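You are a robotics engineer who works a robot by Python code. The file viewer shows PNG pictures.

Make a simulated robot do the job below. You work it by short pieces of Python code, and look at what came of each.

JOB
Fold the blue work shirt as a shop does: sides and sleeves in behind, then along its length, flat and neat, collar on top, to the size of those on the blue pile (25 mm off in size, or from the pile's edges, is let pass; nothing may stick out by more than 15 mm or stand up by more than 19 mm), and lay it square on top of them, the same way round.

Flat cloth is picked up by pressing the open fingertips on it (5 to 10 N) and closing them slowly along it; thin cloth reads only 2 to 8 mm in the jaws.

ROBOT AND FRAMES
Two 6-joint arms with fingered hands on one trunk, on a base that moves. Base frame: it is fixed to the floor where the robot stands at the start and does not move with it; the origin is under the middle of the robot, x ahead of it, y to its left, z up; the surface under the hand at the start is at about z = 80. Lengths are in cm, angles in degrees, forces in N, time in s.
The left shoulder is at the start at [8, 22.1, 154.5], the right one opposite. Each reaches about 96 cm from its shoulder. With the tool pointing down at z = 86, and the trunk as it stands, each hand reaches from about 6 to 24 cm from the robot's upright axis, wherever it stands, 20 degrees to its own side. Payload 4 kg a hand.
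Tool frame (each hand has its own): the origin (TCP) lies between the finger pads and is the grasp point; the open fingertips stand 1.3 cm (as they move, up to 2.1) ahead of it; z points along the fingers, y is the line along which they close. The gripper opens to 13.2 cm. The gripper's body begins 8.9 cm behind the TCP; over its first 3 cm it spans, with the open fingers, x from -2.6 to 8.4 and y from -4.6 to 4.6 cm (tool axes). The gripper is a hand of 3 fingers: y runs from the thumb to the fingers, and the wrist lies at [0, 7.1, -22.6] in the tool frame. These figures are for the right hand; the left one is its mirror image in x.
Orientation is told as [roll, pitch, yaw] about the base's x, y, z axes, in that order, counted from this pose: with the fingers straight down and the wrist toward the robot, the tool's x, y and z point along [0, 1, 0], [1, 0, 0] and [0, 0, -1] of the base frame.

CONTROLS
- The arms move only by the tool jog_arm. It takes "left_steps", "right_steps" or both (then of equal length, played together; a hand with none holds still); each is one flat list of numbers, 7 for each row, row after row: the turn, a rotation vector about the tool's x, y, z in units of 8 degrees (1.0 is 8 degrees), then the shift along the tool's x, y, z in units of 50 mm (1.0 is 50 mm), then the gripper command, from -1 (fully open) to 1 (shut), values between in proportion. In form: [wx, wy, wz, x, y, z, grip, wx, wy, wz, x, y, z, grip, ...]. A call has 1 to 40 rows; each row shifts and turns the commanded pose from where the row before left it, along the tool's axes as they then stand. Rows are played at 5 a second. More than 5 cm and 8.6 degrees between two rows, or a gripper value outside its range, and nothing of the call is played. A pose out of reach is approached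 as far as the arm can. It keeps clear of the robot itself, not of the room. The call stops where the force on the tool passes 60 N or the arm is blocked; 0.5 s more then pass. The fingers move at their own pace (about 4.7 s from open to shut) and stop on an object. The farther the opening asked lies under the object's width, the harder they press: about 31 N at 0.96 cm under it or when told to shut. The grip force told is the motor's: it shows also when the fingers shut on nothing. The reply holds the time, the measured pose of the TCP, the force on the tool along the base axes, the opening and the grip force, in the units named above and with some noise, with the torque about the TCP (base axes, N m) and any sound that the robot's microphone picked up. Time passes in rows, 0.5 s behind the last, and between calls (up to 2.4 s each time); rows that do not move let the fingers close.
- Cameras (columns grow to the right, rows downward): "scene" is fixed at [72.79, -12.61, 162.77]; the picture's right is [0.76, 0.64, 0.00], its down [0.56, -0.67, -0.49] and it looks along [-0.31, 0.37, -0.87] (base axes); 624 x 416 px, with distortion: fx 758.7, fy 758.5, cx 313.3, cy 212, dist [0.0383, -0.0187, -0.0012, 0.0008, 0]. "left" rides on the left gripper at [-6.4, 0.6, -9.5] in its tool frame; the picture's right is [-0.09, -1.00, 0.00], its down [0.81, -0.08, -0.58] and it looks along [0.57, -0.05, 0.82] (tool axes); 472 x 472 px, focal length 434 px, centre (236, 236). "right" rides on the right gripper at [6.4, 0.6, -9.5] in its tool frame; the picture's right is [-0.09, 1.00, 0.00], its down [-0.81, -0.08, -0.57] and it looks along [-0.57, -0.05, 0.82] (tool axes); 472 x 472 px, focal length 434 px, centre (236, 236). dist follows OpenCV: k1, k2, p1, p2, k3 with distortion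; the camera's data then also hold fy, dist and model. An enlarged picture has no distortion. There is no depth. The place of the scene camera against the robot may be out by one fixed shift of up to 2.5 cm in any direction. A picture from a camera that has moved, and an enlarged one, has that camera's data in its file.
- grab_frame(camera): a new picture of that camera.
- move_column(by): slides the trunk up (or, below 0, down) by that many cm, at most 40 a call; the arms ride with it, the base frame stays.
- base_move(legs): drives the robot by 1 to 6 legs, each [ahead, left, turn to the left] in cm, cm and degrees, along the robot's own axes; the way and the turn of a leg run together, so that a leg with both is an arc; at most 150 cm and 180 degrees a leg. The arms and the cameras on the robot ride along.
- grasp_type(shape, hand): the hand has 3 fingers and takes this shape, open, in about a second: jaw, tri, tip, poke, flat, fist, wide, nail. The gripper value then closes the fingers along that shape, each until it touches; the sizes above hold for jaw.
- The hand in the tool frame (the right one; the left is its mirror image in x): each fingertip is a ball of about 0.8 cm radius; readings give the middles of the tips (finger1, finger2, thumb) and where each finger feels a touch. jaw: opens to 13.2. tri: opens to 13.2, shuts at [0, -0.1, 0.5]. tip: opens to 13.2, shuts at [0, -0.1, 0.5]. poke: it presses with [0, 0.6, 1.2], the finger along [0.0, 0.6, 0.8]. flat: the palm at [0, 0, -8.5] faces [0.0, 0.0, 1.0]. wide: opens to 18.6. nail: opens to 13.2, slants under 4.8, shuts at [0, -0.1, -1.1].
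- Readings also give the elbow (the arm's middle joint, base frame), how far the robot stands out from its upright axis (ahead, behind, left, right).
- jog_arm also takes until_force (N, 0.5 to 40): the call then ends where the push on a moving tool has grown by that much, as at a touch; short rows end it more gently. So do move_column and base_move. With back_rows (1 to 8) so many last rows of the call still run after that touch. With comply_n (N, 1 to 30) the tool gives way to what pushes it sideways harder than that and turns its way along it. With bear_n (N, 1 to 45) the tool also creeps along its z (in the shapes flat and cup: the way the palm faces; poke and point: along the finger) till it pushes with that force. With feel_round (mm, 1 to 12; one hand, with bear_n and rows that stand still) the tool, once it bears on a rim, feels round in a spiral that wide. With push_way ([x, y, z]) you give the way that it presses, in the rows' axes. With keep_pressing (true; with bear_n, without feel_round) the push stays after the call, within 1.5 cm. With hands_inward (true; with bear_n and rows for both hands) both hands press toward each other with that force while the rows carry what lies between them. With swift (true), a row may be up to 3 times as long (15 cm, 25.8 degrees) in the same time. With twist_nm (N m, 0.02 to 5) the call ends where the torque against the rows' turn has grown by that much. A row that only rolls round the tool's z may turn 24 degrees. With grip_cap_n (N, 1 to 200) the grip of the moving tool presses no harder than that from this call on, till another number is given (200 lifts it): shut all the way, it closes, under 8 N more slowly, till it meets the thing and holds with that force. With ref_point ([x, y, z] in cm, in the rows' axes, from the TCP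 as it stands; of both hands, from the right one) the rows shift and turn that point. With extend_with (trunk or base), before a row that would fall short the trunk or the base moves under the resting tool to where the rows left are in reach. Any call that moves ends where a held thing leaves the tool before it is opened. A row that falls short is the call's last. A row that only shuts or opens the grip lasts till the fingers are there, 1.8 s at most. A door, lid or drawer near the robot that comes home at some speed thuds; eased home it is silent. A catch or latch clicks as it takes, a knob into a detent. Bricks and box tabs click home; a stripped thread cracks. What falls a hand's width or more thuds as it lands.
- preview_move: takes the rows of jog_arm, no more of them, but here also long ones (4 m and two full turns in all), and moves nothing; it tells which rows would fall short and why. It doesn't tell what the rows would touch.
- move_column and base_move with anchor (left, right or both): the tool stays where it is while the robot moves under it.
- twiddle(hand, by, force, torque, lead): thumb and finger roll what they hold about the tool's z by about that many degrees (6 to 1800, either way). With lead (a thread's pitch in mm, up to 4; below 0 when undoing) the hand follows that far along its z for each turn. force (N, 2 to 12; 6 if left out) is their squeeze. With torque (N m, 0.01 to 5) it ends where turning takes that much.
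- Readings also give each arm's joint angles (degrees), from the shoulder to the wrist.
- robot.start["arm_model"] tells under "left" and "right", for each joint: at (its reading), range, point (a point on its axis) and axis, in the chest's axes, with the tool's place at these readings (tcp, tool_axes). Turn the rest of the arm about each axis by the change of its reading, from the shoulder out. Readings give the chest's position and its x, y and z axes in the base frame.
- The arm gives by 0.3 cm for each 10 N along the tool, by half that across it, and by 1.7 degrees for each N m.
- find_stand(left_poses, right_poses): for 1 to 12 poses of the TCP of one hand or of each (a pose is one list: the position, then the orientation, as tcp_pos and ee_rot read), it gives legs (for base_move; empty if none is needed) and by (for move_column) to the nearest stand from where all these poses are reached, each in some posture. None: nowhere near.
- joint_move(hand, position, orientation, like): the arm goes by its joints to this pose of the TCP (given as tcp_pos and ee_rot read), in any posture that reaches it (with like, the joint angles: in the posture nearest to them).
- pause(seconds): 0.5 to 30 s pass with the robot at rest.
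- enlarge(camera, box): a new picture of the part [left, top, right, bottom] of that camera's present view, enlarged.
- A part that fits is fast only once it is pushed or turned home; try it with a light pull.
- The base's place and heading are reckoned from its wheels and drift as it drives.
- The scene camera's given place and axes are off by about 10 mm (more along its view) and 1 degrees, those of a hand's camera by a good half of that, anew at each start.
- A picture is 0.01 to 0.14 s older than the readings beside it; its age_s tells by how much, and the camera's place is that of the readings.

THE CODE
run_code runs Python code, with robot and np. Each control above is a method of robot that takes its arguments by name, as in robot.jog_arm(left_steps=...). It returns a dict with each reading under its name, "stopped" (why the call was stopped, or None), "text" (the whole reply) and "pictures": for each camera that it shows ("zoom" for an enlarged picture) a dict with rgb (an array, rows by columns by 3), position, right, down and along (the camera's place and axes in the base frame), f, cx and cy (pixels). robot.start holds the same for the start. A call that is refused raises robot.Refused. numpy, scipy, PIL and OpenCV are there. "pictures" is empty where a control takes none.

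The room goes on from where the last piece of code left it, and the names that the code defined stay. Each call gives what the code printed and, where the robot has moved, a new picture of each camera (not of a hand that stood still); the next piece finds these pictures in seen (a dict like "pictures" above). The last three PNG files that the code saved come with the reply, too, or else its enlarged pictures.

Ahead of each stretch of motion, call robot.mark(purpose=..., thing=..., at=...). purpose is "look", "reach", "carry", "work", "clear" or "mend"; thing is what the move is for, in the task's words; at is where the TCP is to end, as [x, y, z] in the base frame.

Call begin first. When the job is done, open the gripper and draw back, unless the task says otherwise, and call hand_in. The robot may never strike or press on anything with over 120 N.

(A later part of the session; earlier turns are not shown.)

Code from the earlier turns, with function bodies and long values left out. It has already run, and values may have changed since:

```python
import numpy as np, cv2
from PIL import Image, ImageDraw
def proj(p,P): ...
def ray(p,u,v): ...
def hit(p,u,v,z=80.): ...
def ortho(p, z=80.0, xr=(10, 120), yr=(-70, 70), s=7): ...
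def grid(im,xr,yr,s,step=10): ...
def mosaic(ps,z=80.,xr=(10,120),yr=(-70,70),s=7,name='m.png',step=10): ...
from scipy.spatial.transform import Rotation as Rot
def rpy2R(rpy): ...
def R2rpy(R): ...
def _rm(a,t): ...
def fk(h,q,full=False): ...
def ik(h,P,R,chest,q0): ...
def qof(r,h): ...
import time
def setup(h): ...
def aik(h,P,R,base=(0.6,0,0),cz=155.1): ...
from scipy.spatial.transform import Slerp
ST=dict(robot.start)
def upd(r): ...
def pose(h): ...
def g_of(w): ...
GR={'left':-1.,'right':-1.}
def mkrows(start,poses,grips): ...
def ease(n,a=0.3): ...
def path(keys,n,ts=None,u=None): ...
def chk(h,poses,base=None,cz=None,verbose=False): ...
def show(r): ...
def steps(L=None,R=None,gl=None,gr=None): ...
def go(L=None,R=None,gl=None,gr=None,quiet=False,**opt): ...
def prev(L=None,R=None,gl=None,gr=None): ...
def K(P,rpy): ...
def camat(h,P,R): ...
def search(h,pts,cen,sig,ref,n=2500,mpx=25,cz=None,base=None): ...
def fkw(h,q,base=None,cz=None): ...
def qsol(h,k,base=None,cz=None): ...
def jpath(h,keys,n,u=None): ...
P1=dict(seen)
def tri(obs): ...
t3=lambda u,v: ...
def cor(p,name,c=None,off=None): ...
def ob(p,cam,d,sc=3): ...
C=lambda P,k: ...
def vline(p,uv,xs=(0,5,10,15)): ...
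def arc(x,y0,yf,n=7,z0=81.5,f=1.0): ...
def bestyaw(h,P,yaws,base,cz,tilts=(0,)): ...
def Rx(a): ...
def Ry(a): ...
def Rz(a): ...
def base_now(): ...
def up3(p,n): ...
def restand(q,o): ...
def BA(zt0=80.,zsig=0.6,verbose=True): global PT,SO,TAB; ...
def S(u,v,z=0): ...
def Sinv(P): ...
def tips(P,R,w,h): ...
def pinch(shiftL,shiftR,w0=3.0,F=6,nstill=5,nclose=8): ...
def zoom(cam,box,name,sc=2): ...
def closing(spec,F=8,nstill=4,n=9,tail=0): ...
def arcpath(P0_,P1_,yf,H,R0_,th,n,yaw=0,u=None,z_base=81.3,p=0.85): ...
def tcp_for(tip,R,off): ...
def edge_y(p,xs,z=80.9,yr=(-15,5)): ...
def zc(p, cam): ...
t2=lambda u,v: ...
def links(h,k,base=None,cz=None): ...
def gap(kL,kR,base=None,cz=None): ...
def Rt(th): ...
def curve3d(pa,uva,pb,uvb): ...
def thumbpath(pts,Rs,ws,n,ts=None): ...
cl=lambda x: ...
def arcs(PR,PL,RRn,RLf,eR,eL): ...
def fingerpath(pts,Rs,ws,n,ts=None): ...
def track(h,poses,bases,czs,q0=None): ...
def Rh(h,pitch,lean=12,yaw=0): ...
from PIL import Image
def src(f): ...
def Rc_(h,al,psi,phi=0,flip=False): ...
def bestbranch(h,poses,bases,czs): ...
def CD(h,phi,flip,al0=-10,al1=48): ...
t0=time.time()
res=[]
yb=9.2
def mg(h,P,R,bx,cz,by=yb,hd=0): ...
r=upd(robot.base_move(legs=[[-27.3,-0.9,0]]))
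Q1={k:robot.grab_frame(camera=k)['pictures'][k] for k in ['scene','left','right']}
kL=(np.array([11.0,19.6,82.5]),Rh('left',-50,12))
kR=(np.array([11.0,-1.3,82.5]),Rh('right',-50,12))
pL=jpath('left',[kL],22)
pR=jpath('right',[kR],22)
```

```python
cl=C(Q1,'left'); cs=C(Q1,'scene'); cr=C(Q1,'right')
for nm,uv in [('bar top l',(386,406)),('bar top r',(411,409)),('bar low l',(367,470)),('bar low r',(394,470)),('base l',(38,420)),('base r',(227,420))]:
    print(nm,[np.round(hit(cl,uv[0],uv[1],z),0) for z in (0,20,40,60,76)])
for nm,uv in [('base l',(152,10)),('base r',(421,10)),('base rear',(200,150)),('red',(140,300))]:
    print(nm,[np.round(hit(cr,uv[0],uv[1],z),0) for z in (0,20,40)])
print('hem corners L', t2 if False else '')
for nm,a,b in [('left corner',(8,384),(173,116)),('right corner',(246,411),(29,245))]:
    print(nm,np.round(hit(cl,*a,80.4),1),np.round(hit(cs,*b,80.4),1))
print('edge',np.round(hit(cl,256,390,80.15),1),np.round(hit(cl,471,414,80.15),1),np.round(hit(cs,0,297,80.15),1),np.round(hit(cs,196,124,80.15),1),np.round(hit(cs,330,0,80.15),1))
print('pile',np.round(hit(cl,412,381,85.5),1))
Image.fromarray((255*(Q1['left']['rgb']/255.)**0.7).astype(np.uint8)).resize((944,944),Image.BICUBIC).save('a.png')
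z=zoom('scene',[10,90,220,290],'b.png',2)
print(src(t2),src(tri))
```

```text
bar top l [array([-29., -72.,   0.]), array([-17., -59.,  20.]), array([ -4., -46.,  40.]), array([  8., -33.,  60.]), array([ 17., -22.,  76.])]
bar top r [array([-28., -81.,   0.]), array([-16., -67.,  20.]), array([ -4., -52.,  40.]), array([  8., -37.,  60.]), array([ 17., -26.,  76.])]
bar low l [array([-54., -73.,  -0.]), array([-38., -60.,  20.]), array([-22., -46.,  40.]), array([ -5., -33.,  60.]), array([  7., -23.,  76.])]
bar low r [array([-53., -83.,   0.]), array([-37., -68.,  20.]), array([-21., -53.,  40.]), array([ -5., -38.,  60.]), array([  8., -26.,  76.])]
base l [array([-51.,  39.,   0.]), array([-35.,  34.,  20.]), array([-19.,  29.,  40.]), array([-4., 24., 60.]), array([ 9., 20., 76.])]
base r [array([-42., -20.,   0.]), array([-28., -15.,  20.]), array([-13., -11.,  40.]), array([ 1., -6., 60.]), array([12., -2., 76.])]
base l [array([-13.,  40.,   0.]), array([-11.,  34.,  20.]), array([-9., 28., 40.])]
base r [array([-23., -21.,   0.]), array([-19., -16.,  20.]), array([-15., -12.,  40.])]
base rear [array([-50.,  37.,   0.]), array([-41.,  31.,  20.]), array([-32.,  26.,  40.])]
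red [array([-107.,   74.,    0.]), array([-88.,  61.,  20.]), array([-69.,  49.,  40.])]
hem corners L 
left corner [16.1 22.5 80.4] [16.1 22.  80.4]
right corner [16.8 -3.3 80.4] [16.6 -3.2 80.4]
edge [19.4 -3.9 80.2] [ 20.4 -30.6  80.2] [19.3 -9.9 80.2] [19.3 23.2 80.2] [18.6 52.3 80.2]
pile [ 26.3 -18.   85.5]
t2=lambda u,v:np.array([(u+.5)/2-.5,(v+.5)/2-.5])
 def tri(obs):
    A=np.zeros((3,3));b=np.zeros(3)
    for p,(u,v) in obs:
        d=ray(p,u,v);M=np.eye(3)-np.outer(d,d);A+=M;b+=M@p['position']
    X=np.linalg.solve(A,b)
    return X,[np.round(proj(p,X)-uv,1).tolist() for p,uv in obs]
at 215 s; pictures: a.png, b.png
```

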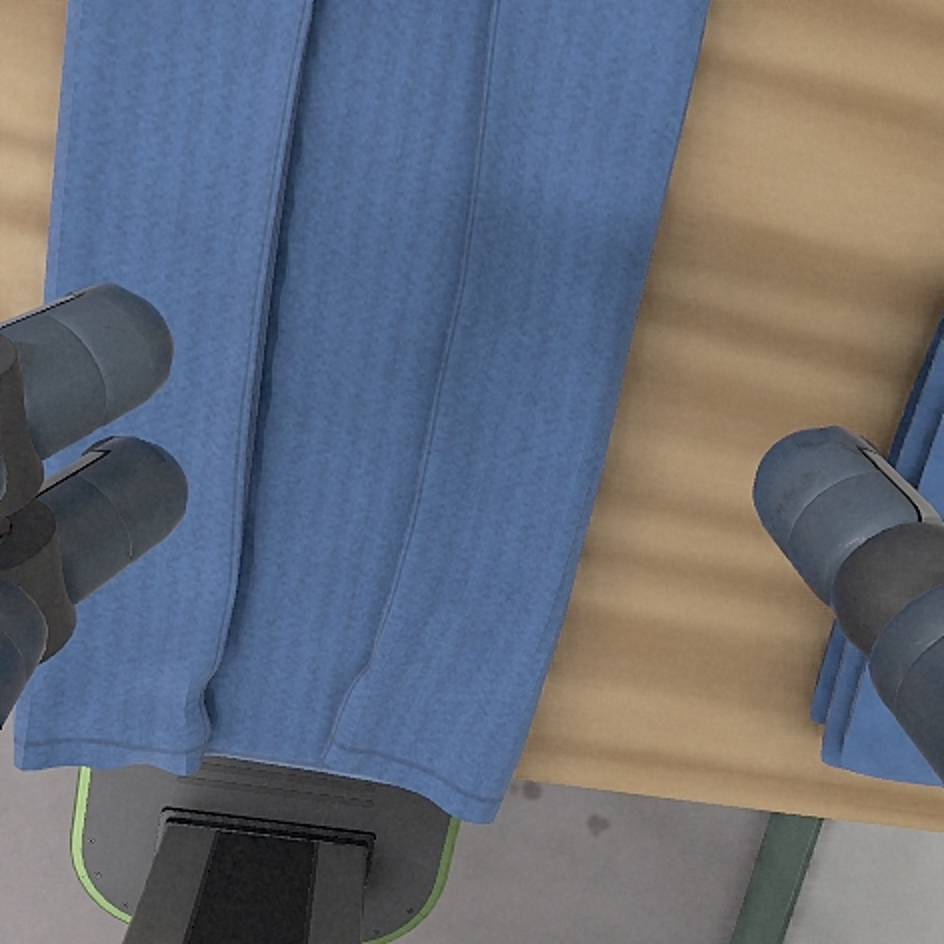

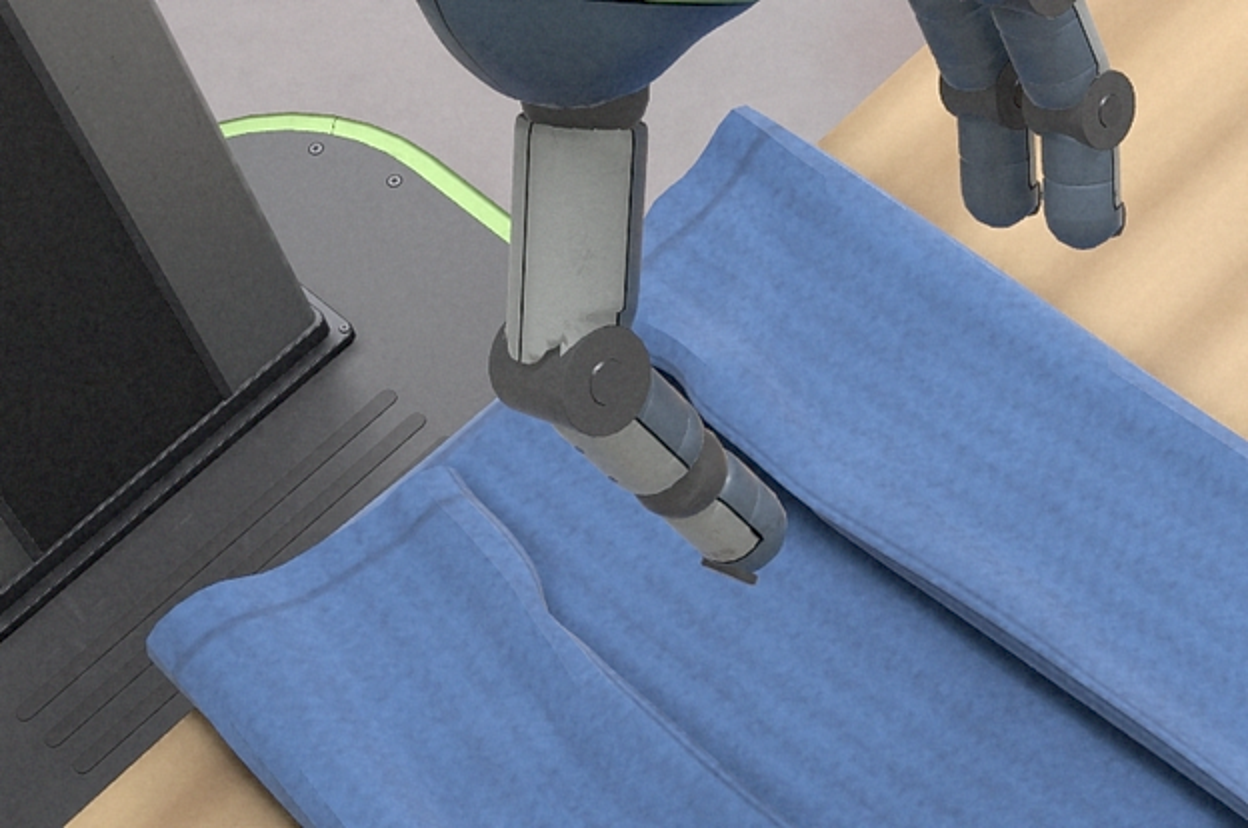

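```python
kL=(np.array([12.0,19.6,81.5]),Rh('left',-50,12)); kR=(np.array([12.0,-0.9,81.5]),Rh('right',-50,12))
mL=K([21,16.5,92.5],[-27,-42,38])
pL=jpath('left',[mL,kL],20); pR=jpath('right',[kR],20)
for a,b in zip(pL,pR):
    th=a[0]+a[1]@np.array([0,-4.6,0.4]); print(np.round(a[0],1),'thumb',np.round(th,1),round(gap(a,b),1))
gl=np.linspace(GR['left'],g_of(7),20); gr=np.linspace(GR['right'],g_of(7),20)
r=prev(pL,pR,gl,gr)
if 'fall short' not in r['text']:
    robot.mark(purpose='reach',thing='hem corners of the blue work shirt',at=[12,9.3,81.5])
    r=go(pL,pR,gl,gr)
    Q2={k:robot.grab_frame(camera=k)['pictures'][k] for k in ['scene','left','right']}
```

```text
[ 42.4   7.1 110.8] thumb [ 43.1   2.5 110.5] 10.9
[ 40.9   7.7 109.1] thumb [ 41.4   3.1 108.7] 10.9
[ 39.    8.4 107.1] thumb [ 39.2   3.9 106.4] 11.3
[ 36.8   9.3 104.9] thumb [ 36.6   4.8 103.8] 11.6
[ 34.4  10.3 102.7] thumb [ 34.    5.9 101.3] 11.8
[ 32.2  11.3 100.7] thumb [31.4  7.1 99. ] 11.8
[30.1 12.3 98.9] thumb [29.   8.3 97. ] 10.7
[28.1 13.2 97.4] thumb [26.7  9.4 95.1] 8.4
[26.4 14.1 96. ] thumb [24.7 10.6 93.5] 6.7
[24.8 14.9 94.9] thumb [22.9 11.6 92.2] 5.5
[23.4 15.5 93.9] thumb [21.3 12.6 91. ] 4.9
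[22.2 16.  93.2] thumb [20.  13.5 90.1] 4.7
[21.3 16.4 92.6] thumb [18.9 14.2 89.4] 5.0
[20.5 16.7 92.1] thumb [18.  14.8 88.6] 5.6
[19.2 17.1 90.5] thumb [16.7 15.6 86.9] 5.6
[17.6 17.8 88.3] thumb [15.  16.6 84.6] 5.1
[15.8 18.4 85.9] thumb [13.1 17.6 82.2] 5.1
[14.1 19.  83.8] thumb [11.4 18.5 80.1] 5.8
[12.8 19.4 82.3] thumb [10.1 19.2 78.6] 6.6
[12.  19.6 81.5] thumb [ 9.3 19.5 77.7] 7.1
every row is in reach
left fingertips at the last pose, as now bent (base frame): [[15.4, 18.4, 85.0], [15.8, 20.7, 84.6], [9.3, 19.6, 77.4]]
right fingertips at the last pose, as now bent (base frame): [[14.0, 0.4, 83.4], [14.4, -2.0, 83.1], [10.5, -0.8, 79.0]]
t=220.5 stop=None
 l p=[12.08, 19.64, 81.49] rot=[-11.8, -49.9, -0.2] F=[-0.9, 0.0, 0.1] w=7.06 gf=0.0 q=[-31.4, -26.5, 0.0, 83.9, 4.4, -44.8, 19.5]
 r p=[12.13, -0.9, 81.47] rot=[12.0, -49.9, 0.0] F=[-0.6, 0.8, -0.9] w=6.96 gf=0.1 q=[-32.9, -26.6, 0.0, 83.9, 3.7, -44.6, 22.6] 
 base [-19.82, 9.23, 0.5] chest [-19.55, 9.04, 157.99]
at 220 s; pictures: scene, right, left
```

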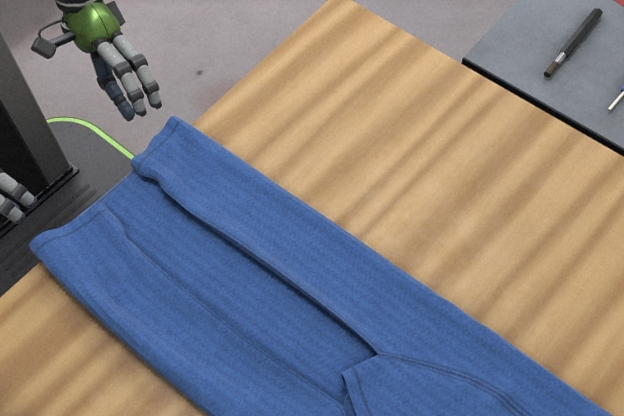

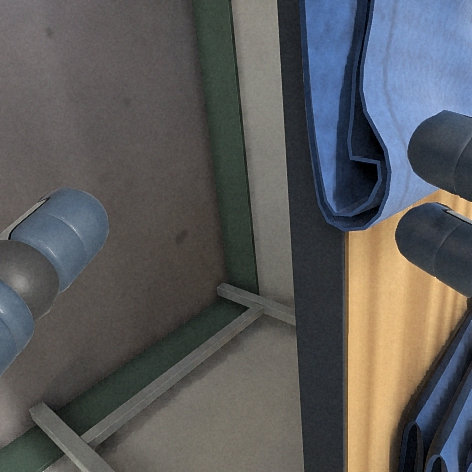

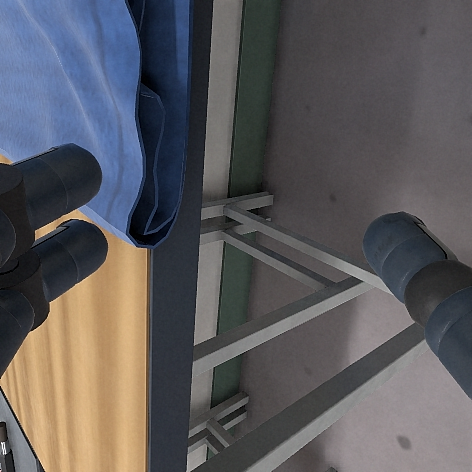

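```python
cl=C(Q2,'left'); cs=C(Q2,'scene'); cr=C(Q2,'right')
print('right corner',tri([(cr,(345,230)),(cs,(29,245))]))
print('left corner',tri([(cl,(146,248)),(cs,(174,116))]))
def onx(p,u,v,x):
    d=ray(p,u,v); return p['position']+d*(x-p['position'][0])/d[0]
def ony(p,u,v,y):
    d=ray(p,u,v); return p['position']+d*(y-p['position'][1])/d[1]
print('R bottom layer',[np.round(onx(cr,u,v,16.9),1) for u,v in [(322,215),(313,160),(305,80),(302,10)]])
print('R top layer',[np.round(onx(cr,u,v,17.0),1) for u,v in [(385,205),(388,160),(367,110),(367,50)]])
print('L bottom layer',[np.round(onx(cl,u,v,16.5),1) for u,v in [(170,232),(184,170),(190,80),(192,10)]])
print('L top layer',[np.round(onx(cl,u,v,16.3),1) for u,v in [(128,235),(142,160),(136,90),(137,40)]])
print('edge top R',np.round(hit(cr,348,240,80.15),1),np.round(hit(cr,347,465,80.15),1),'bottom',np.round(onx(cr,296,330,19.6),1))
print('edge top L',np.round(hit(cl,149,255,80.15),1),np.round(hit(cl,144,440,80.15),1),'bottom',np.round(onx(cl,194,330,19.2),1))
for nm,uv in [('foot far end',(220,288)),('foot near end',(34,410)),('cross a',(258,312)),('cross b',(88,440))]:
    print(nm,[np.round(hit(cr,uv[0],uv[1],z),0) for z in (0,4,10)])
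zoom('right',[270,60,472,262],'a.png',1); zoom('left',[30,70,232,272],'b.png',1)
```

```text
right corner (array([17.14139768, -3.30369756, 81.21431063]), [[-0.0, 0.7], [0.2, -0.0]])
left corner (array([16.74696502, 21.81331015, 81.3381681 ]), [[0.9, -2.6], [0.3, -0.7]])
R bottom layer [array([16.9, -2.8, 80.5]), array([16.9, -0.9, 80.2]), array([16.9,  1.5, 80. ]), array([16.9,  3.4, 79.9])]
R top layer [array([17. , -2.1, 82.6]), array([17. , -0.7, 82.6]), array([17. ,  0.6, 81.9]), array([17. ,  2.2, 81.9])]
L bottom layer [array([16.5, 21.3, 80.5]), array([16.5, 19. , 80. ]), array([16.5, 16. , 80. ]), array([16.5, 13.9, 80. ])]
L top layer [array([16.3, 21. , 82.3]), array([16.3, 18.5, 81.8]), array([16.3, 16.3, 82.1]), array([16.3, 14.9, 82. ])]
edge top R [19.4 -4.8 80.2] [ 19.6 -17.6  80.2] bottom [ 19.6 -10.4  77.3]
edge top L [18.5 23.3 80.2] [18.7 34.2 80.2] bottom [19.2 28.8 76.9]
foot far end [array([ 88., -67.,   0.]), array([ 84., -64.,   4.]), array([ 78., -59.,  10.])]
foot near end [array([ 26., -68.,   0.]), array([ 25., -64.,   4.]), array([ 24., -60.,  10.])]
cross a [array([105., -85.,   0.]), array([100., -81.,   4.]), array([ 94., -75.,  10.])]
cross b [array([ 36., -85.,   0.]), array([ 34., -81.,   4.]), array([ 32., -75.,  10.])]
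at 220 s; pictures: a.png, b.png
```

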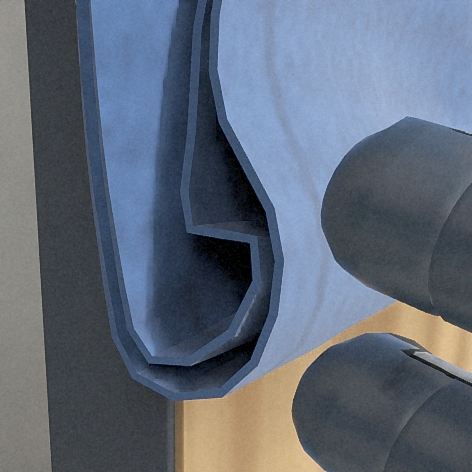

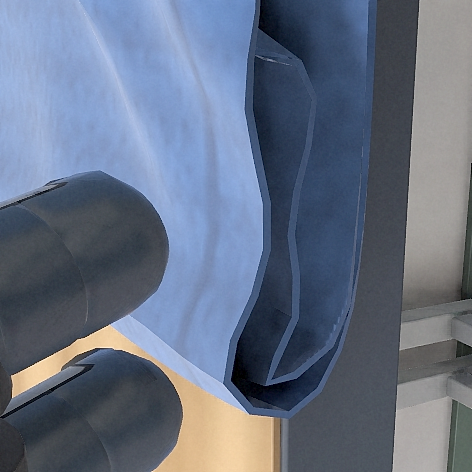

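```python
def thoff(w): return np.array([0,-(0.53*w+0.85),0.42])
def edge_grip(h,y,dx,R,w0=7.0,zt=78.3,nap=6,ncl=13,wend=0.8,x1=17.7,x3=18.5,z3=80.2):
    P0_,R0_=pose(h); T0=P0_+R0_@thoff(w0); T1=np.array([x1+dx,y,zt]); T3=np.array([x3+dx,y,z3])
    ps=[];gs=[]
    for u in ease(nap):
        Ru=Slerp([0,1],Rot.from_matrix([R0_,R]))([min(u,1)]).as_matrix()[0]
        ps.append((T0+(T1-T0)*u-Ru@thoff(w0),Ru)); gs.append(g_of(w0))
    for i in range(ncl):
        u=(i+1)/ncl; w=w0+(wend-w0)*u
        ps.append((T1+(T3-T1)*u-R@thoff(w),R)); gs.append(g_of(w))
    for i in range(3): ps.append(ps[-1]); gs.append(1.0)
    return ps,gs
pL,gl=edge_grip('left',19.4,-0.4,Rh('left',-50,12)); pR,gr=edge_grip('right',-0.9,0,Rh('right',-50,12))
print(np.round(pL[5][0],1),np.round(pL[-1][0],1),np.round(pR[5][0],1),np.round(pR[-1][0],1))
r=prev(pL,pR,gl,gr)
if 'fall short' not in r['text']:
    robot.mark(purpose='reach',thing='hem corners of the blue work shirt',at=[18.9,9.2,81.4])
    r=go(pL,pR,gl,gr)
    Q3={k:robot.grab_frame(camera=k)['pictures'][k] for k in ['scene','left','right']}
```

```text
[19.9 19.5 82.1] [18.6 19.5 81.4] [20.3 -1.  82.1] [19.  -1.  81.4]
every row is in reach
left fingertips at the last pose, as now bent (base frame): [[21.6, 18.2, 84.6], [22.0, 20.6, 84.3], [16.0, 19.4, 77.7]]
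right fingertips at the last pose, as now bent (base frame): [[21.9, 0.3, 84.6], [22.3, -2.1, 84.3], [16.4, -0.9, 77.9]]
t=225.6 stop=None
 l p=[18.59, 19.51, 81.47] rot=[-11.8, -49.9, -0.2] F=[-2.6, 0.3, 0.7] w=1.08 gf=5.3 q=[-21.8, -18.8, 0.0, 79.3, 6.8, -48.8, 8.6]
 r p=[18.91, -1.04, 81.48] rot=[12.0, -49.8, 0.0] F=[-1.8, 0.5, -1.3] w=1.0 gf=5.1 q=[-21.4, -18.8, 0.0, 79.3, 6.8, -48.7, 9.5] 
 base [-19.82, 9.23, 0.5] chest [-19.56, 9.04, 157.99]
at 226 s; pictures: scene, right, left
```

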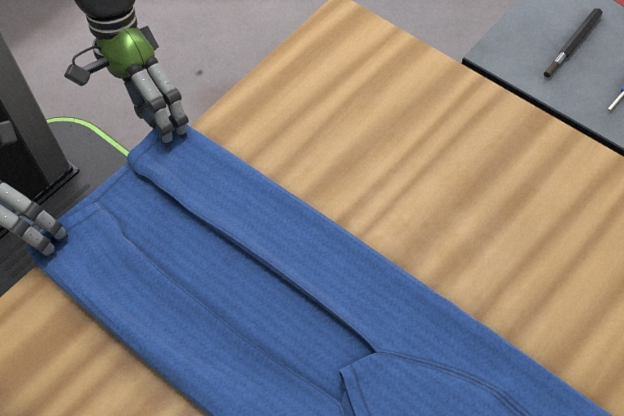

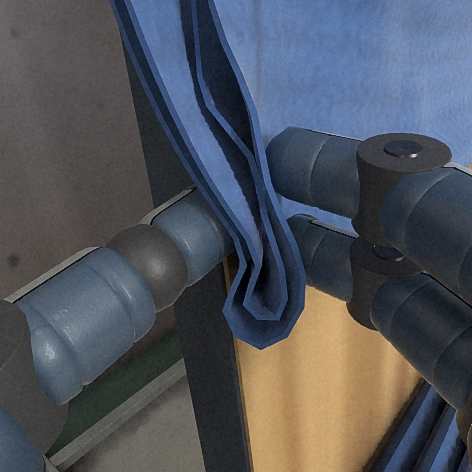

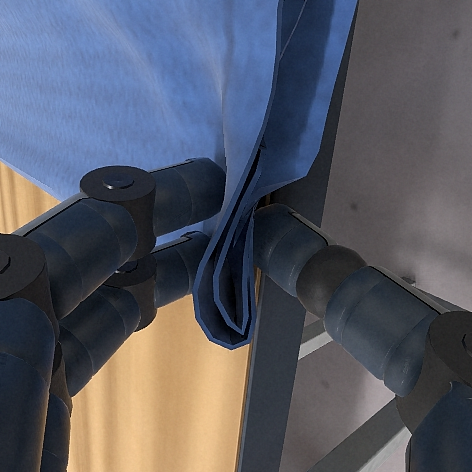

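```python
ks={}
for h,y in (('left',19.7),('right',-1.2)):
    k0=pose(h)
    ks[h]=path([k0,(np.array([16.5,y,88.]),Rh(h,-54,12)),(np.array([11.5,y,98.]),Rh(h,-62,12)),(np.array([9.5,y,107.]),Rh(h,-68,12))],16)
print(np.round(chk('left',ks['left'])),np.round(chk('right',ks['right'])),[round(gap(a,b),1) for a,b in zip(ks['left'],ks['right'])][::3])
r=prev(ks['left'],ks['right'],1,1)
if 'fall short' not in r['text']:
    robot.mark(purpose='work',thing='length fold of the blue work shirt',at=[9.5,9.2,107])
    r=go(ks['left'],ks['right'],1,1)
    Q4={k:robot.grab_frame(camera=k)['pictures'][k] for k in ['scene','left','right']}
    mosaic([C(Q4,'scene')],80.8,(15,85),(-20,40),12,'m.png',5)
```

```text
[46. 44. 42. 40. 37. 35. 32. 29. 27. 25. 23. 21. 20. 19. 17. 16.] [46. 44. 42. 39. 37. 34. 32. 29. 27. 25. 23. 21. 20. 19. 17. 16.] [np.float64(7.2), np.float64(7.5), np.float64(7.5), np.float64(7.5), np.float64(7.5), np.float64(7.5)]
every row is in reach
left fingertips at the last pose, as now bent (base frame): [[10.1, 18.5, 107.9], [10.5, 20.9, 107.6], [9.3, 19.8, 105.8]]
right fingertips at the last pose, as now bent (base frame): [[10.0, 0.1, 108.0], [10.4, -2.2, 107.8], [9.3, -1.1, 106.0]]
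t=229.5 stop=None
 l p=[9.52, 19.81, 106.94] rot=[-13.0, -67.8, 1.0] F=[-0.9, 0.4, -1.3] w=0.7 gf=13.9 q=[-62.5, -49.0, 0.0, 130.6, -21.5, -61.2, 59.1]
 r p=[9.53, -1.15, 107.0] rot=[12.2, -68.3, -0.1] F=[-0.9, 1.6, -1.7] w=0.7 gf=31.4 q=[-66.3, -48.6, 0.0, 130.4, -23.6, -63.3, 64.0] 
 base [-19.82, 9.23, 0.5] chest [-19.57, 9.04, 157.99]
at 230 s; pictures: scene, right, left, m.png
```

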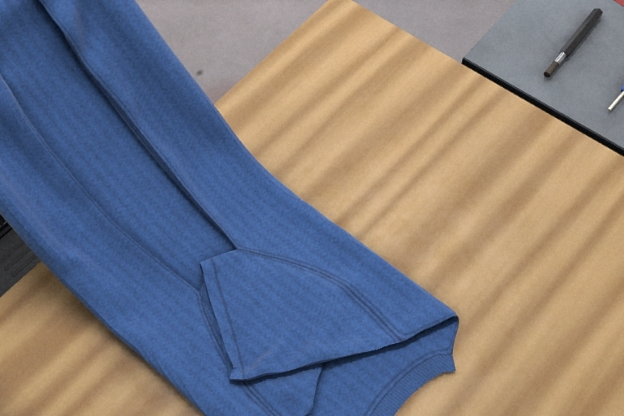

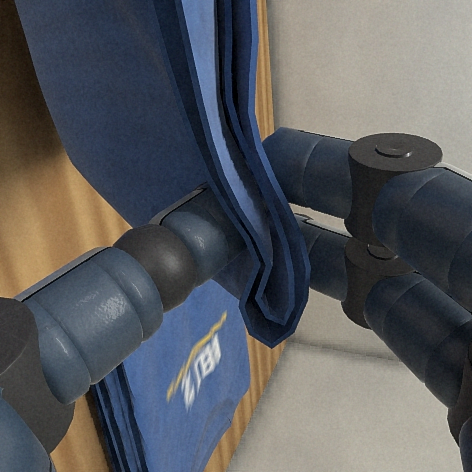

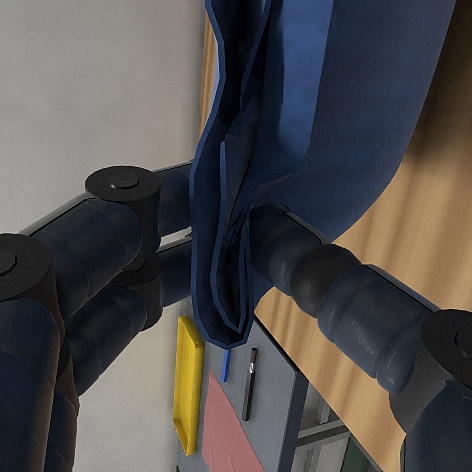

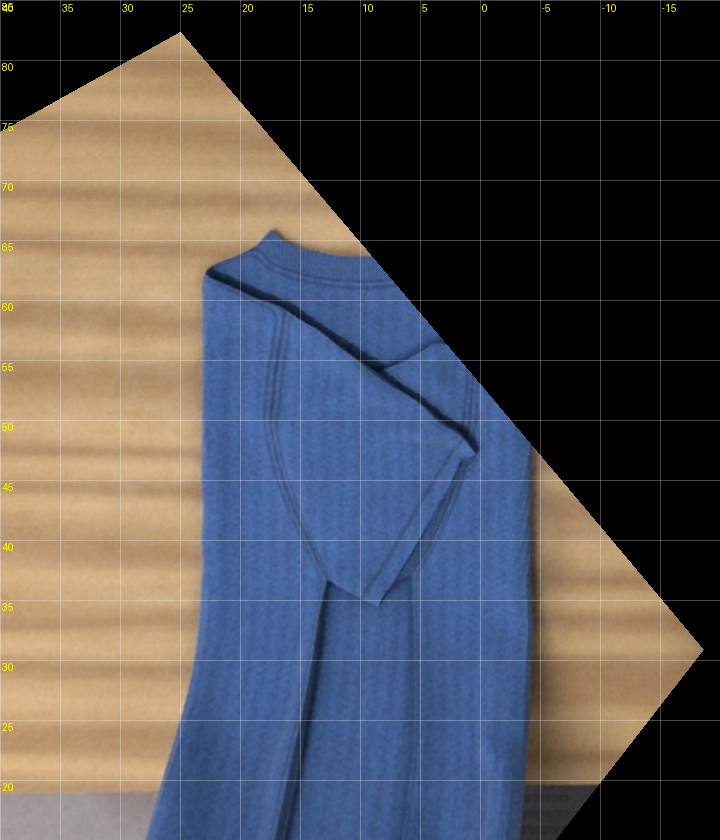

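```python
robot.mark(purpose='work',thing='length fold of the blue work shirt',at=[57.5,9.4,86])
r=upd(robot.base_move(legs=[[30,-0.2,-0.3]])); show(r)
Q5={k:robot.grab_frame(camera=k)['pictures'][k] for k in ['scene','left','right']}
ks={}
for h,y in (('left',19.9),('right',-1.1)):
    k0=pose(h)
    ks[h]=path([k0,(np.array([47,y,98.5]),Rh(h,-45,12)),(np.array([53,y,91.5]),Rh(h,-24,12)),(np.array([57.3,y,86.5]),Rh(h,-10,12))],18)
print(np.round(chk('left',ks['left'])),np.round(chk('right',ks['right'])),[round(gap(a,b),1) for a,b in zip(ks['left'],ks['right'])][::3])
r=prev(ks['left'],ks['right'],1,1)
```

```text
t=232.3 stop=None
 l p=[41.07, 19.83, 106.9] rot=[-13.1, -67.8, 0.8] F=[-1.6, 1.1, -0.8] w=0.7 gf=13.7 q=[-62.5, -49.0, 0.0, 130.6, -21.5, -61.2, 59.2]
 r p=[40.94, -1.12, 106.95] rot=[12.2, -68.2, -0.3] F=[-1.5, 1.1, -1.2] w=0.7 gf=30.8 q=[-66.6, -48.6, 0.0, 130.4, -23.7, -63.3, 64.2] 
 base [12.24, 8.86, 0.1] chest [11.98, 9.21, 157.99]
[16. 17. 18. 19. 21. 23. 26. 29. 26. 22. 19. 16. 13. 12. 10. 10. 10. 10.] [16. 17. 18. 19. 21. 23. 26. 29. 26. 23. 19. 16. 14. 12. 10. 10. 10. 10.] [np.float64(7.6), np.float64(7.7), np.float64(7.6), np.float64(7.6), np.float64(7.6), np.float64(7.6)]
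every row is in reach
left fingertips at the last pose, as now bent (base frame): [[58.2, 18.6, 86.5], [58.2, 21.0, 86.1], [56.4, 19.9, 86.2]]
right fingertips at the last pose, as now bent (base frame): [[58.1, 0.1, 86.6], [58.3, -2.2, 86.1], [56.5, -1.1, 86.2]]
at 233 s; pictures: scene, right, left
```

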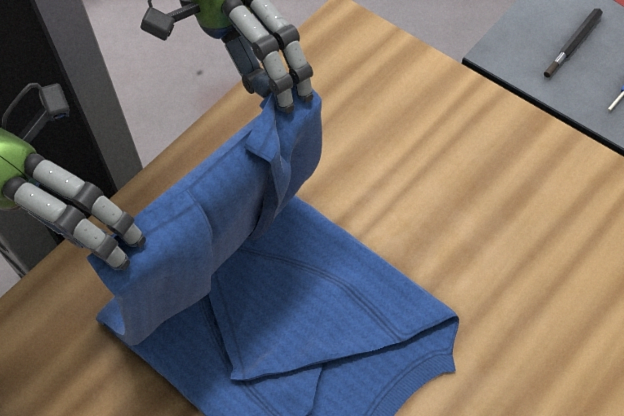

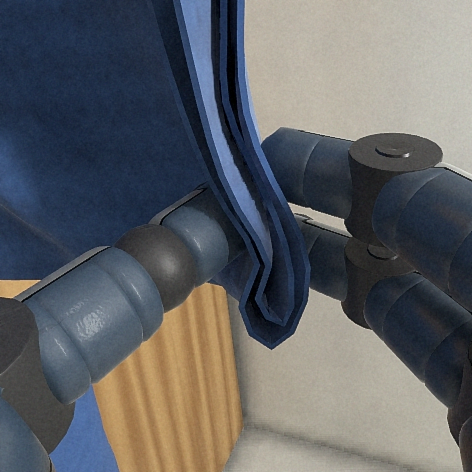

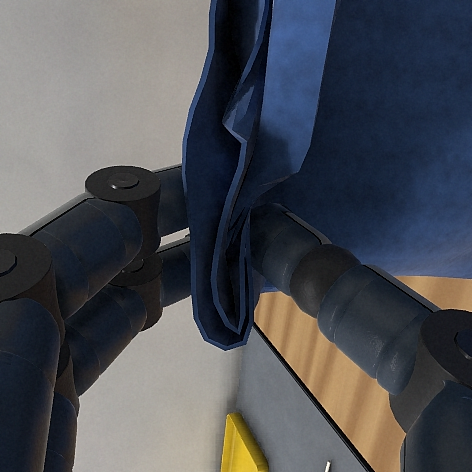

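```python
z=zoom('scene',[190,50,370,230],'a.png',1)
z2=robot.enlarge(camera='scene',box=[70,70,350,370])['pictures']['zoom']
cs=C(Q5,'scene'); im=Image.fromarray((255*(Q5['scene']['rgb']/255.)**0.75).astype(np.uint8)).resize((1248,832),Image.BICUBIC); d=ImageDraw.Draw(im)
for h in('left','right'):
    P_,R_=pose(h)
    for t_ in ST[h+'_fingertips']:
        u,v=proj(cs,P_+R_@np.array(t_)); u=2*u+.5;v=2*v+.5; d.ellipse([u-3,v-3,u+3,v+3],outline='red')
im.save('b.png')
```

```text
at 233 s; pictures: a.png, b.png
```

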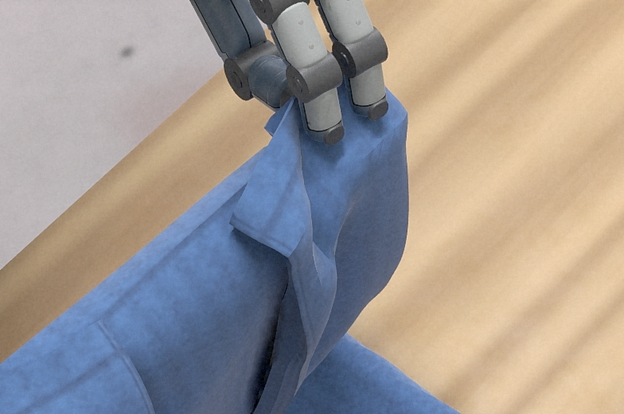

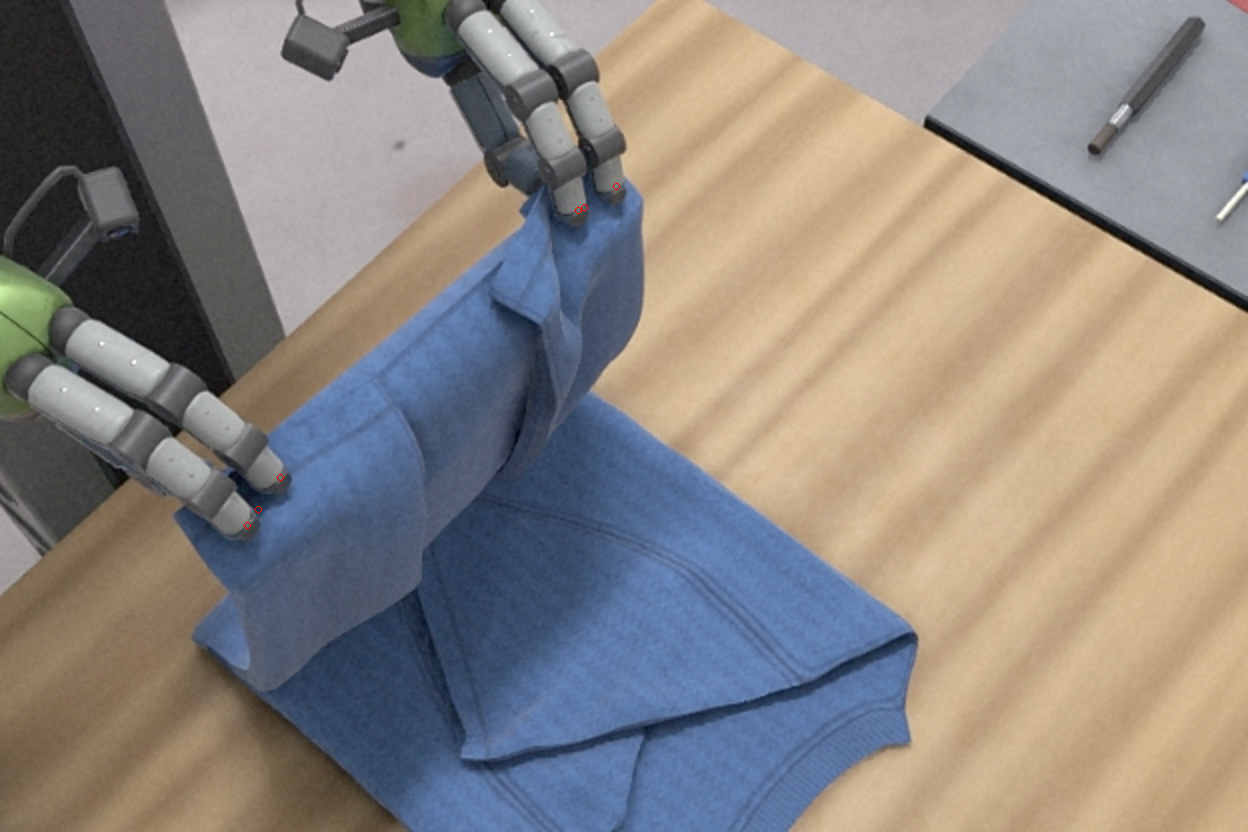

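```python
ks={}
for h,y in (('left',20.0),('right',-1.2)):
    k0=pose(h)
    ks[h]=path([k0,(np.array([46,y,99.]),Rh(h,-42,12)),(np.array([51.5,y,92.]),Rh(h,-19,12))],12)
print(np.round(chk('left',ks['left'])),np.round(chk('right',ks['right'])))
r=prev(ks['left'],ks['right'],1,1)
if 'fall short' not in r['text']:
    robot.mark(purpose='work',thing='length fold of the blue work shirt',at=[51.5,9.4,92])
    r=go(ks['left'],ks['right'],1,1)
    Q6={k:robot.grab_frame(camera=k)['pictures'][k] for k in ['scene','left','right']}
    z=zoom('scene',[230,150,470,390],'a.png',1)
```

```text
[16. 16. 18. 19. 22. 24. 25. 20. 15. 11.  9.  8.] [16. 16. 18. 19. 21. 24. 25. 20. 15. 12.  9.  8.]
every row is in reach
left fingertips at the last pose, as now bent (base frame): [[52.4, 18.7, 92.1], [52.5, 21.1, 91.7], [50.6, 20.0, 91.6]]
right fingertips at the last pose, as now bent (base frame): [[52.3, 0.0, 92.2], [52.6, -2.3, 91.8], [50.7, -1.2, 91.6]]
t=235.7 stop=None
 l p=[51.46, 20.02, 92.08] rot=[-12.1, -19.1, 0.0] F=[-0.3, -0.6, 0.7] w=0.7 gf=13.5 q=[-12.2, -9.2, 0.0, 97.1, 14.0, -106.5, 7.7]
 r p=[51.46, -1.22, 92.09] rot=[12.1, -19.2, 0.0] F=[-0.1, 0.2, -0.7] w=0.7 gf=30.9 q=[-12.3, -9.5, 0.0, 97.3, 14.2, -106.3, 8.3] 
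 base [12.23, 8.87, 0.1] chest [11.98, 9.2, 157.99]
at 236 s; pictures: scene, right, left, a.png
```

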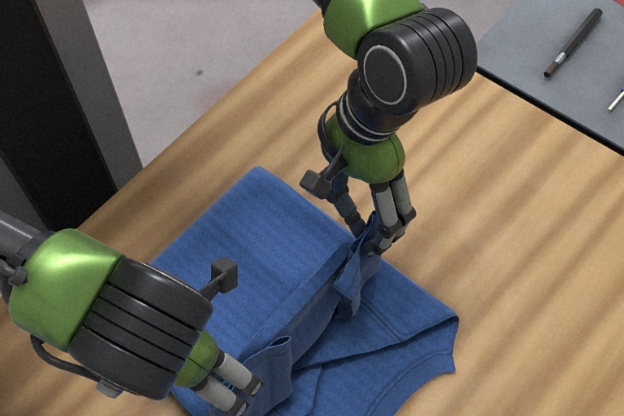

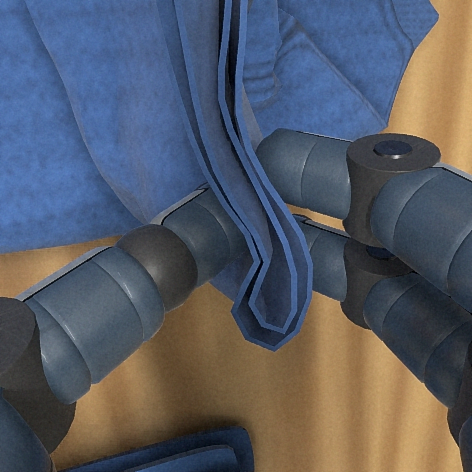

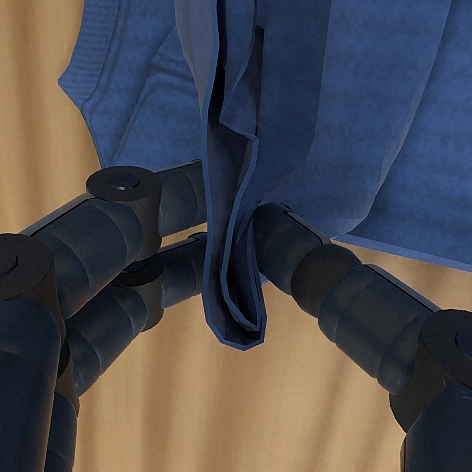

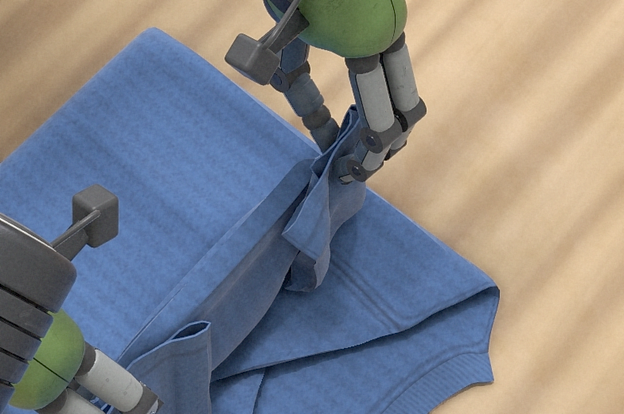

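```python
z=zoom('scene',[315,195,405,285],'a.png',2)
cs=C(Q6,'scene')
for nm,uv in [('corner',(283,235)),('bend',(318,262)),('low',(315,290)),('low2',(285,290)),('basehem',(250,215)),('R corner',(208,325))]:
    u=230+(uv[0]+.5)*240/624-.5; v=150+(uv[1]+.5)*240/624-.5
    print(nm,[np.round(hit(cs,u,v,z_),1).tolist() for z_ in (83,86,89,92,94)])
print('nose L',np.round(hit(cs,257,166,82.5),1),'R cam nose',)
Image.fromarray((255*(Q6['left']['rgb']/255.)**0.55).astype(np.uint8)).resize((944,944),Image.BICUBIC).save('b.png')
```

```text
corner [[46.2, 20.8, 83.0], [47.2, 19.6, 86.0], [48.1, 18.3, 89.0], [49.1, 17.1, 92.0], [49.7, 16.3, 94.0]]
bend [[48.3, 20.7, 83.0], [49.2, 19.5, 86.0], [50.1, 18.3, 89.0], [50.9, 17.1, 92.0], [51.5, 16.3, 94.0]]
low [[49.1, 19.6, 83.0], [49.9, 18.4, 86.0], [50.8, 17.2, 89.0], [51.6, 16.0, 92.0], [52.2, 15.2, 94.0]]
low2 [[48.1, 18.7, 83.0], [48.9, 17.5, 86.0], [49.8, 16.4, 89.0], [50.7, 15.2, 92.0], [51.3, 14.5, 94.0]]
basehem [[44.4, 20.6, 83.0], [45.4, 19.4, 86.0], [46.4, 18.2, 89.0], [47.4, 17.0, 92.0], [48.1, 16.1, 94.0]]
R corner [[46.5, 15.1, 83.0], [47.5, 14.1, 86.0], [48.4, 13.1, 89.0], [49.3, 12.1, 92.0], [50.0, 11.4, 94.0]]
nose L [31.3 22.5 82.5] R cam nose
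at 236 s; pictures: a.png, b.png
```

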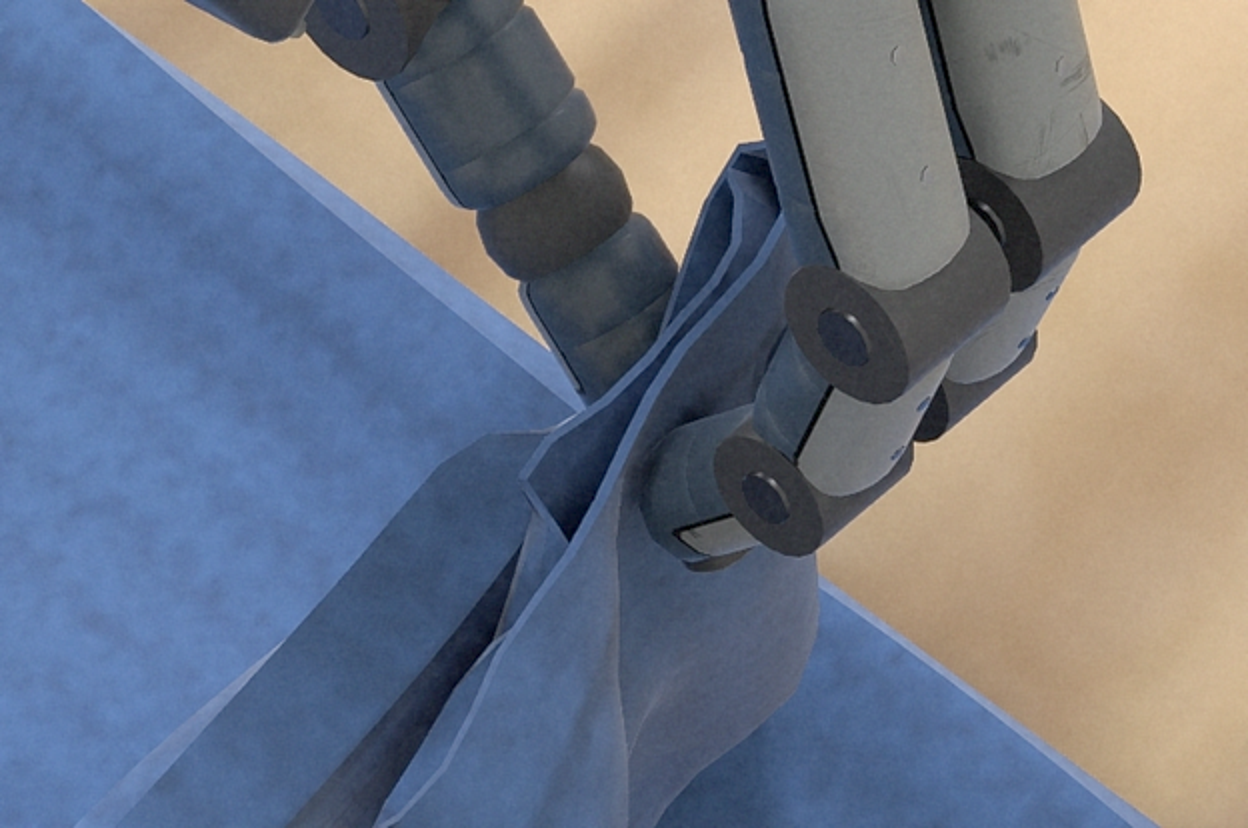

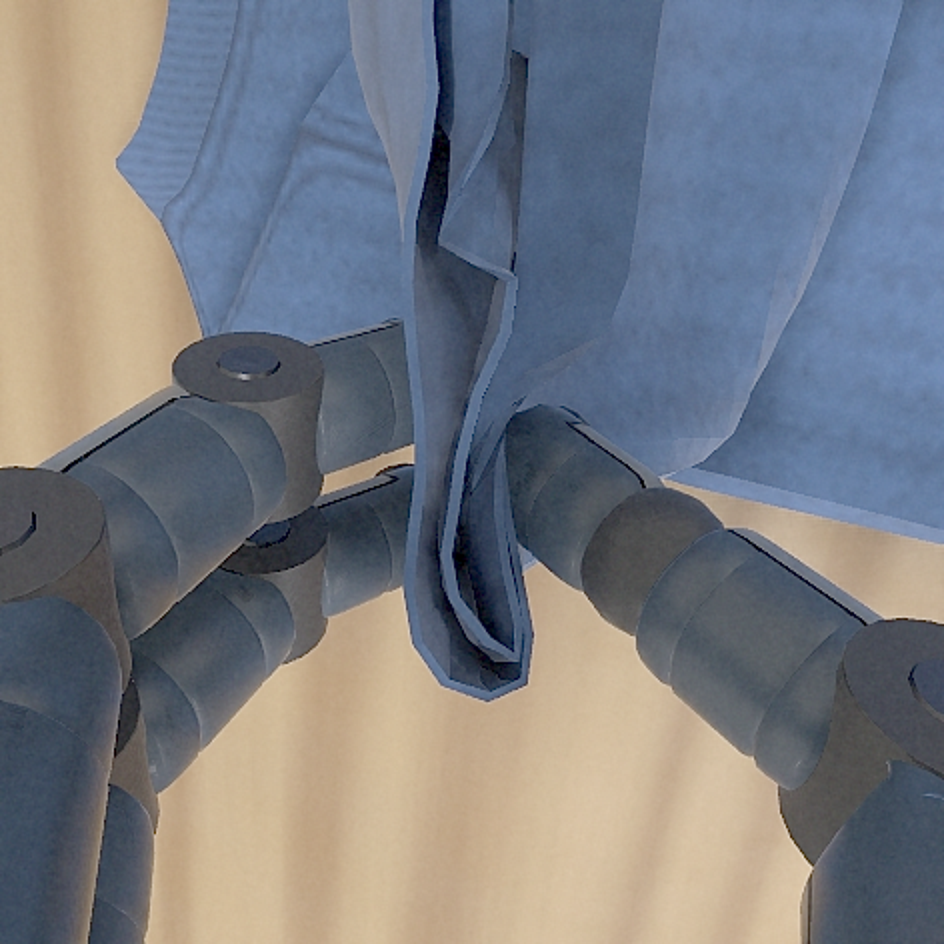

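```python
cs=C(Q6,'scene'); cl=C(Q6,'left'); cr=C(Q6,'right')
mosaic([cs],82.0,(25,70),(-10,30),18,'m.png',5)
print('nose pts',[np.round(hit(cs,u,v,82.0),1).tolist() for u,v in [(257,166),(230,190),(200,218),(165,252)]])
print('L shoulder',tri([(cs,(458,317))]+[]) if False else np.round(hit(cs,458,317,81.2),1),'collar',np.round(hit(cs,455,371,80.5),1),np.round(hit(cl,58,81,80.5),1))
print('R collar',np.round(hit(cr,439,18,80.5),1),'R shoulder',np.round(hit(cr,388,130,81),1))
print('R edge',[np.round(hit(cr,u,v,82.0),1).tolist() for u,v in [(0,251),(100,243)]],'L edge',[np.round(hit(cl,u,v,82.0),1).tolist() for u,v in [(471,271),(345,241)]])
zoom('scene',[300,180,420,330],'a.png',1)
```

```text
nose pts [[31.1, 22.7, 82.0], [30.9, 17.9, 82.0], [30.9, 12.6, 82.0], [30.9, 6.5, 82.0]]
L shoulder [62.5 22.7 81.2] collar [65.9 17.5 80.5] [66.1 17.9 80.5]
R collar [66.4  2.8 80.5] R shoulder [63.3 -2.5 81. ]
R edge [[43.6, -4.7, 82.0], [47.6, -5.2, 82.0]] L edge [[42.8, 23.5, 82.0], [48.6, 23.3, 82.0]]
at 236 s; pictures: m.png, a.png
```

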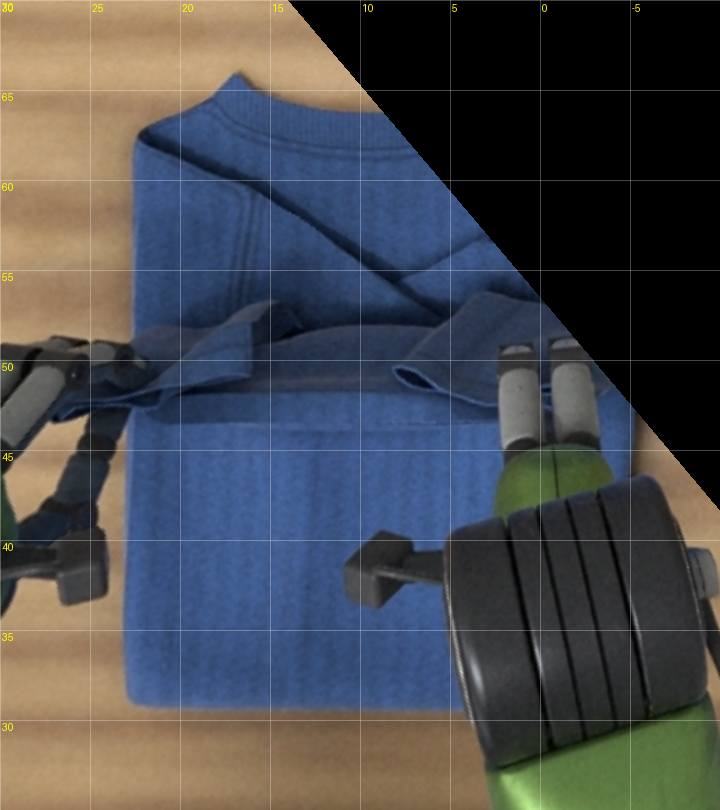

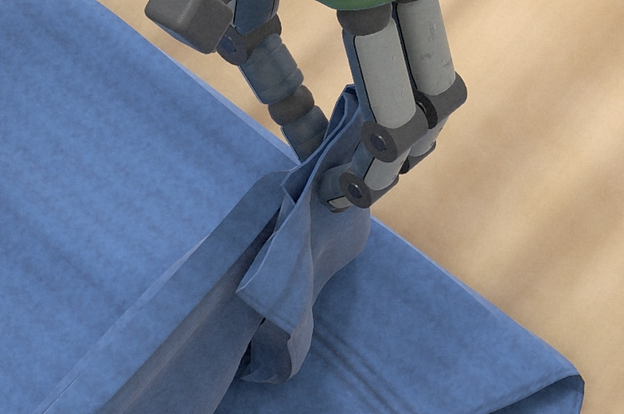

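```python
for nm in ['P1','P2','P3','P4']:
    v=globals()[nm]
    if isinstance(v,dict):
        for k,p in v.items():
            if isinstance(p,dict) and 'position' in p: print(nm,k,np.round(p['position'],1),np.round(p['along'],2),p['rgb'].shape)
p=P1['right']; Image.fromarray((255*(p['rgb']/255.)**0.7).astype(np.uint8)).resize((1180,1180),Image.BICUBIC).save('a.png')
mosaic([C(P1,'right')],85.6,(18,62),(-62,-10),18,'m.png',5)
```

```text
P1 scene [ 72.8 -12.6 162.8] [-0.31  0.37 -0.87] (416, 624, 3)
P1 right [ 74.5 -26.7 116.2] [-0.61 -0.2  -0.77] (472, 472, 3)
P1 left [ 52.1  -5.9 111. ] [ 0.48  0.53 -0.7 ] (472, 472, 3)
P2 scene [ 72.8 -12.6 162.8] [-0.31  0.37 -0.87] (416, 624, 3)
P2 right [ 81.8 -16.3 116.1] [-0.61 -0.2  -0.77] (472, 472, 3)
P2 left [ 59.3   4.5 111.1] [ 0.48  0.53 -0.7 ] (472, 472, 3)
P3 scene [ 72.8 -12.6 162.8] [-0.31  0.37 -0.87] (416, 624, 3)
P3 right [ 76.3 -25.9 109.5] [-0.55  0.18 -0.82] (472, 472, 3)
P3 left [ 28.7 -13.1 109.4] [-0.57  0.07 -0.82] (472, 472, 3)
P4 left [ 28.8 -13.1  97.1] [-0.57  0.07 -0.82] (472, 472, 3)
P4 right [ 76.3 -26.   97.1] [-0.55  0.18 -0.82] (472, 472, 3)
at 236 s; pictures: a.png, m.png
```

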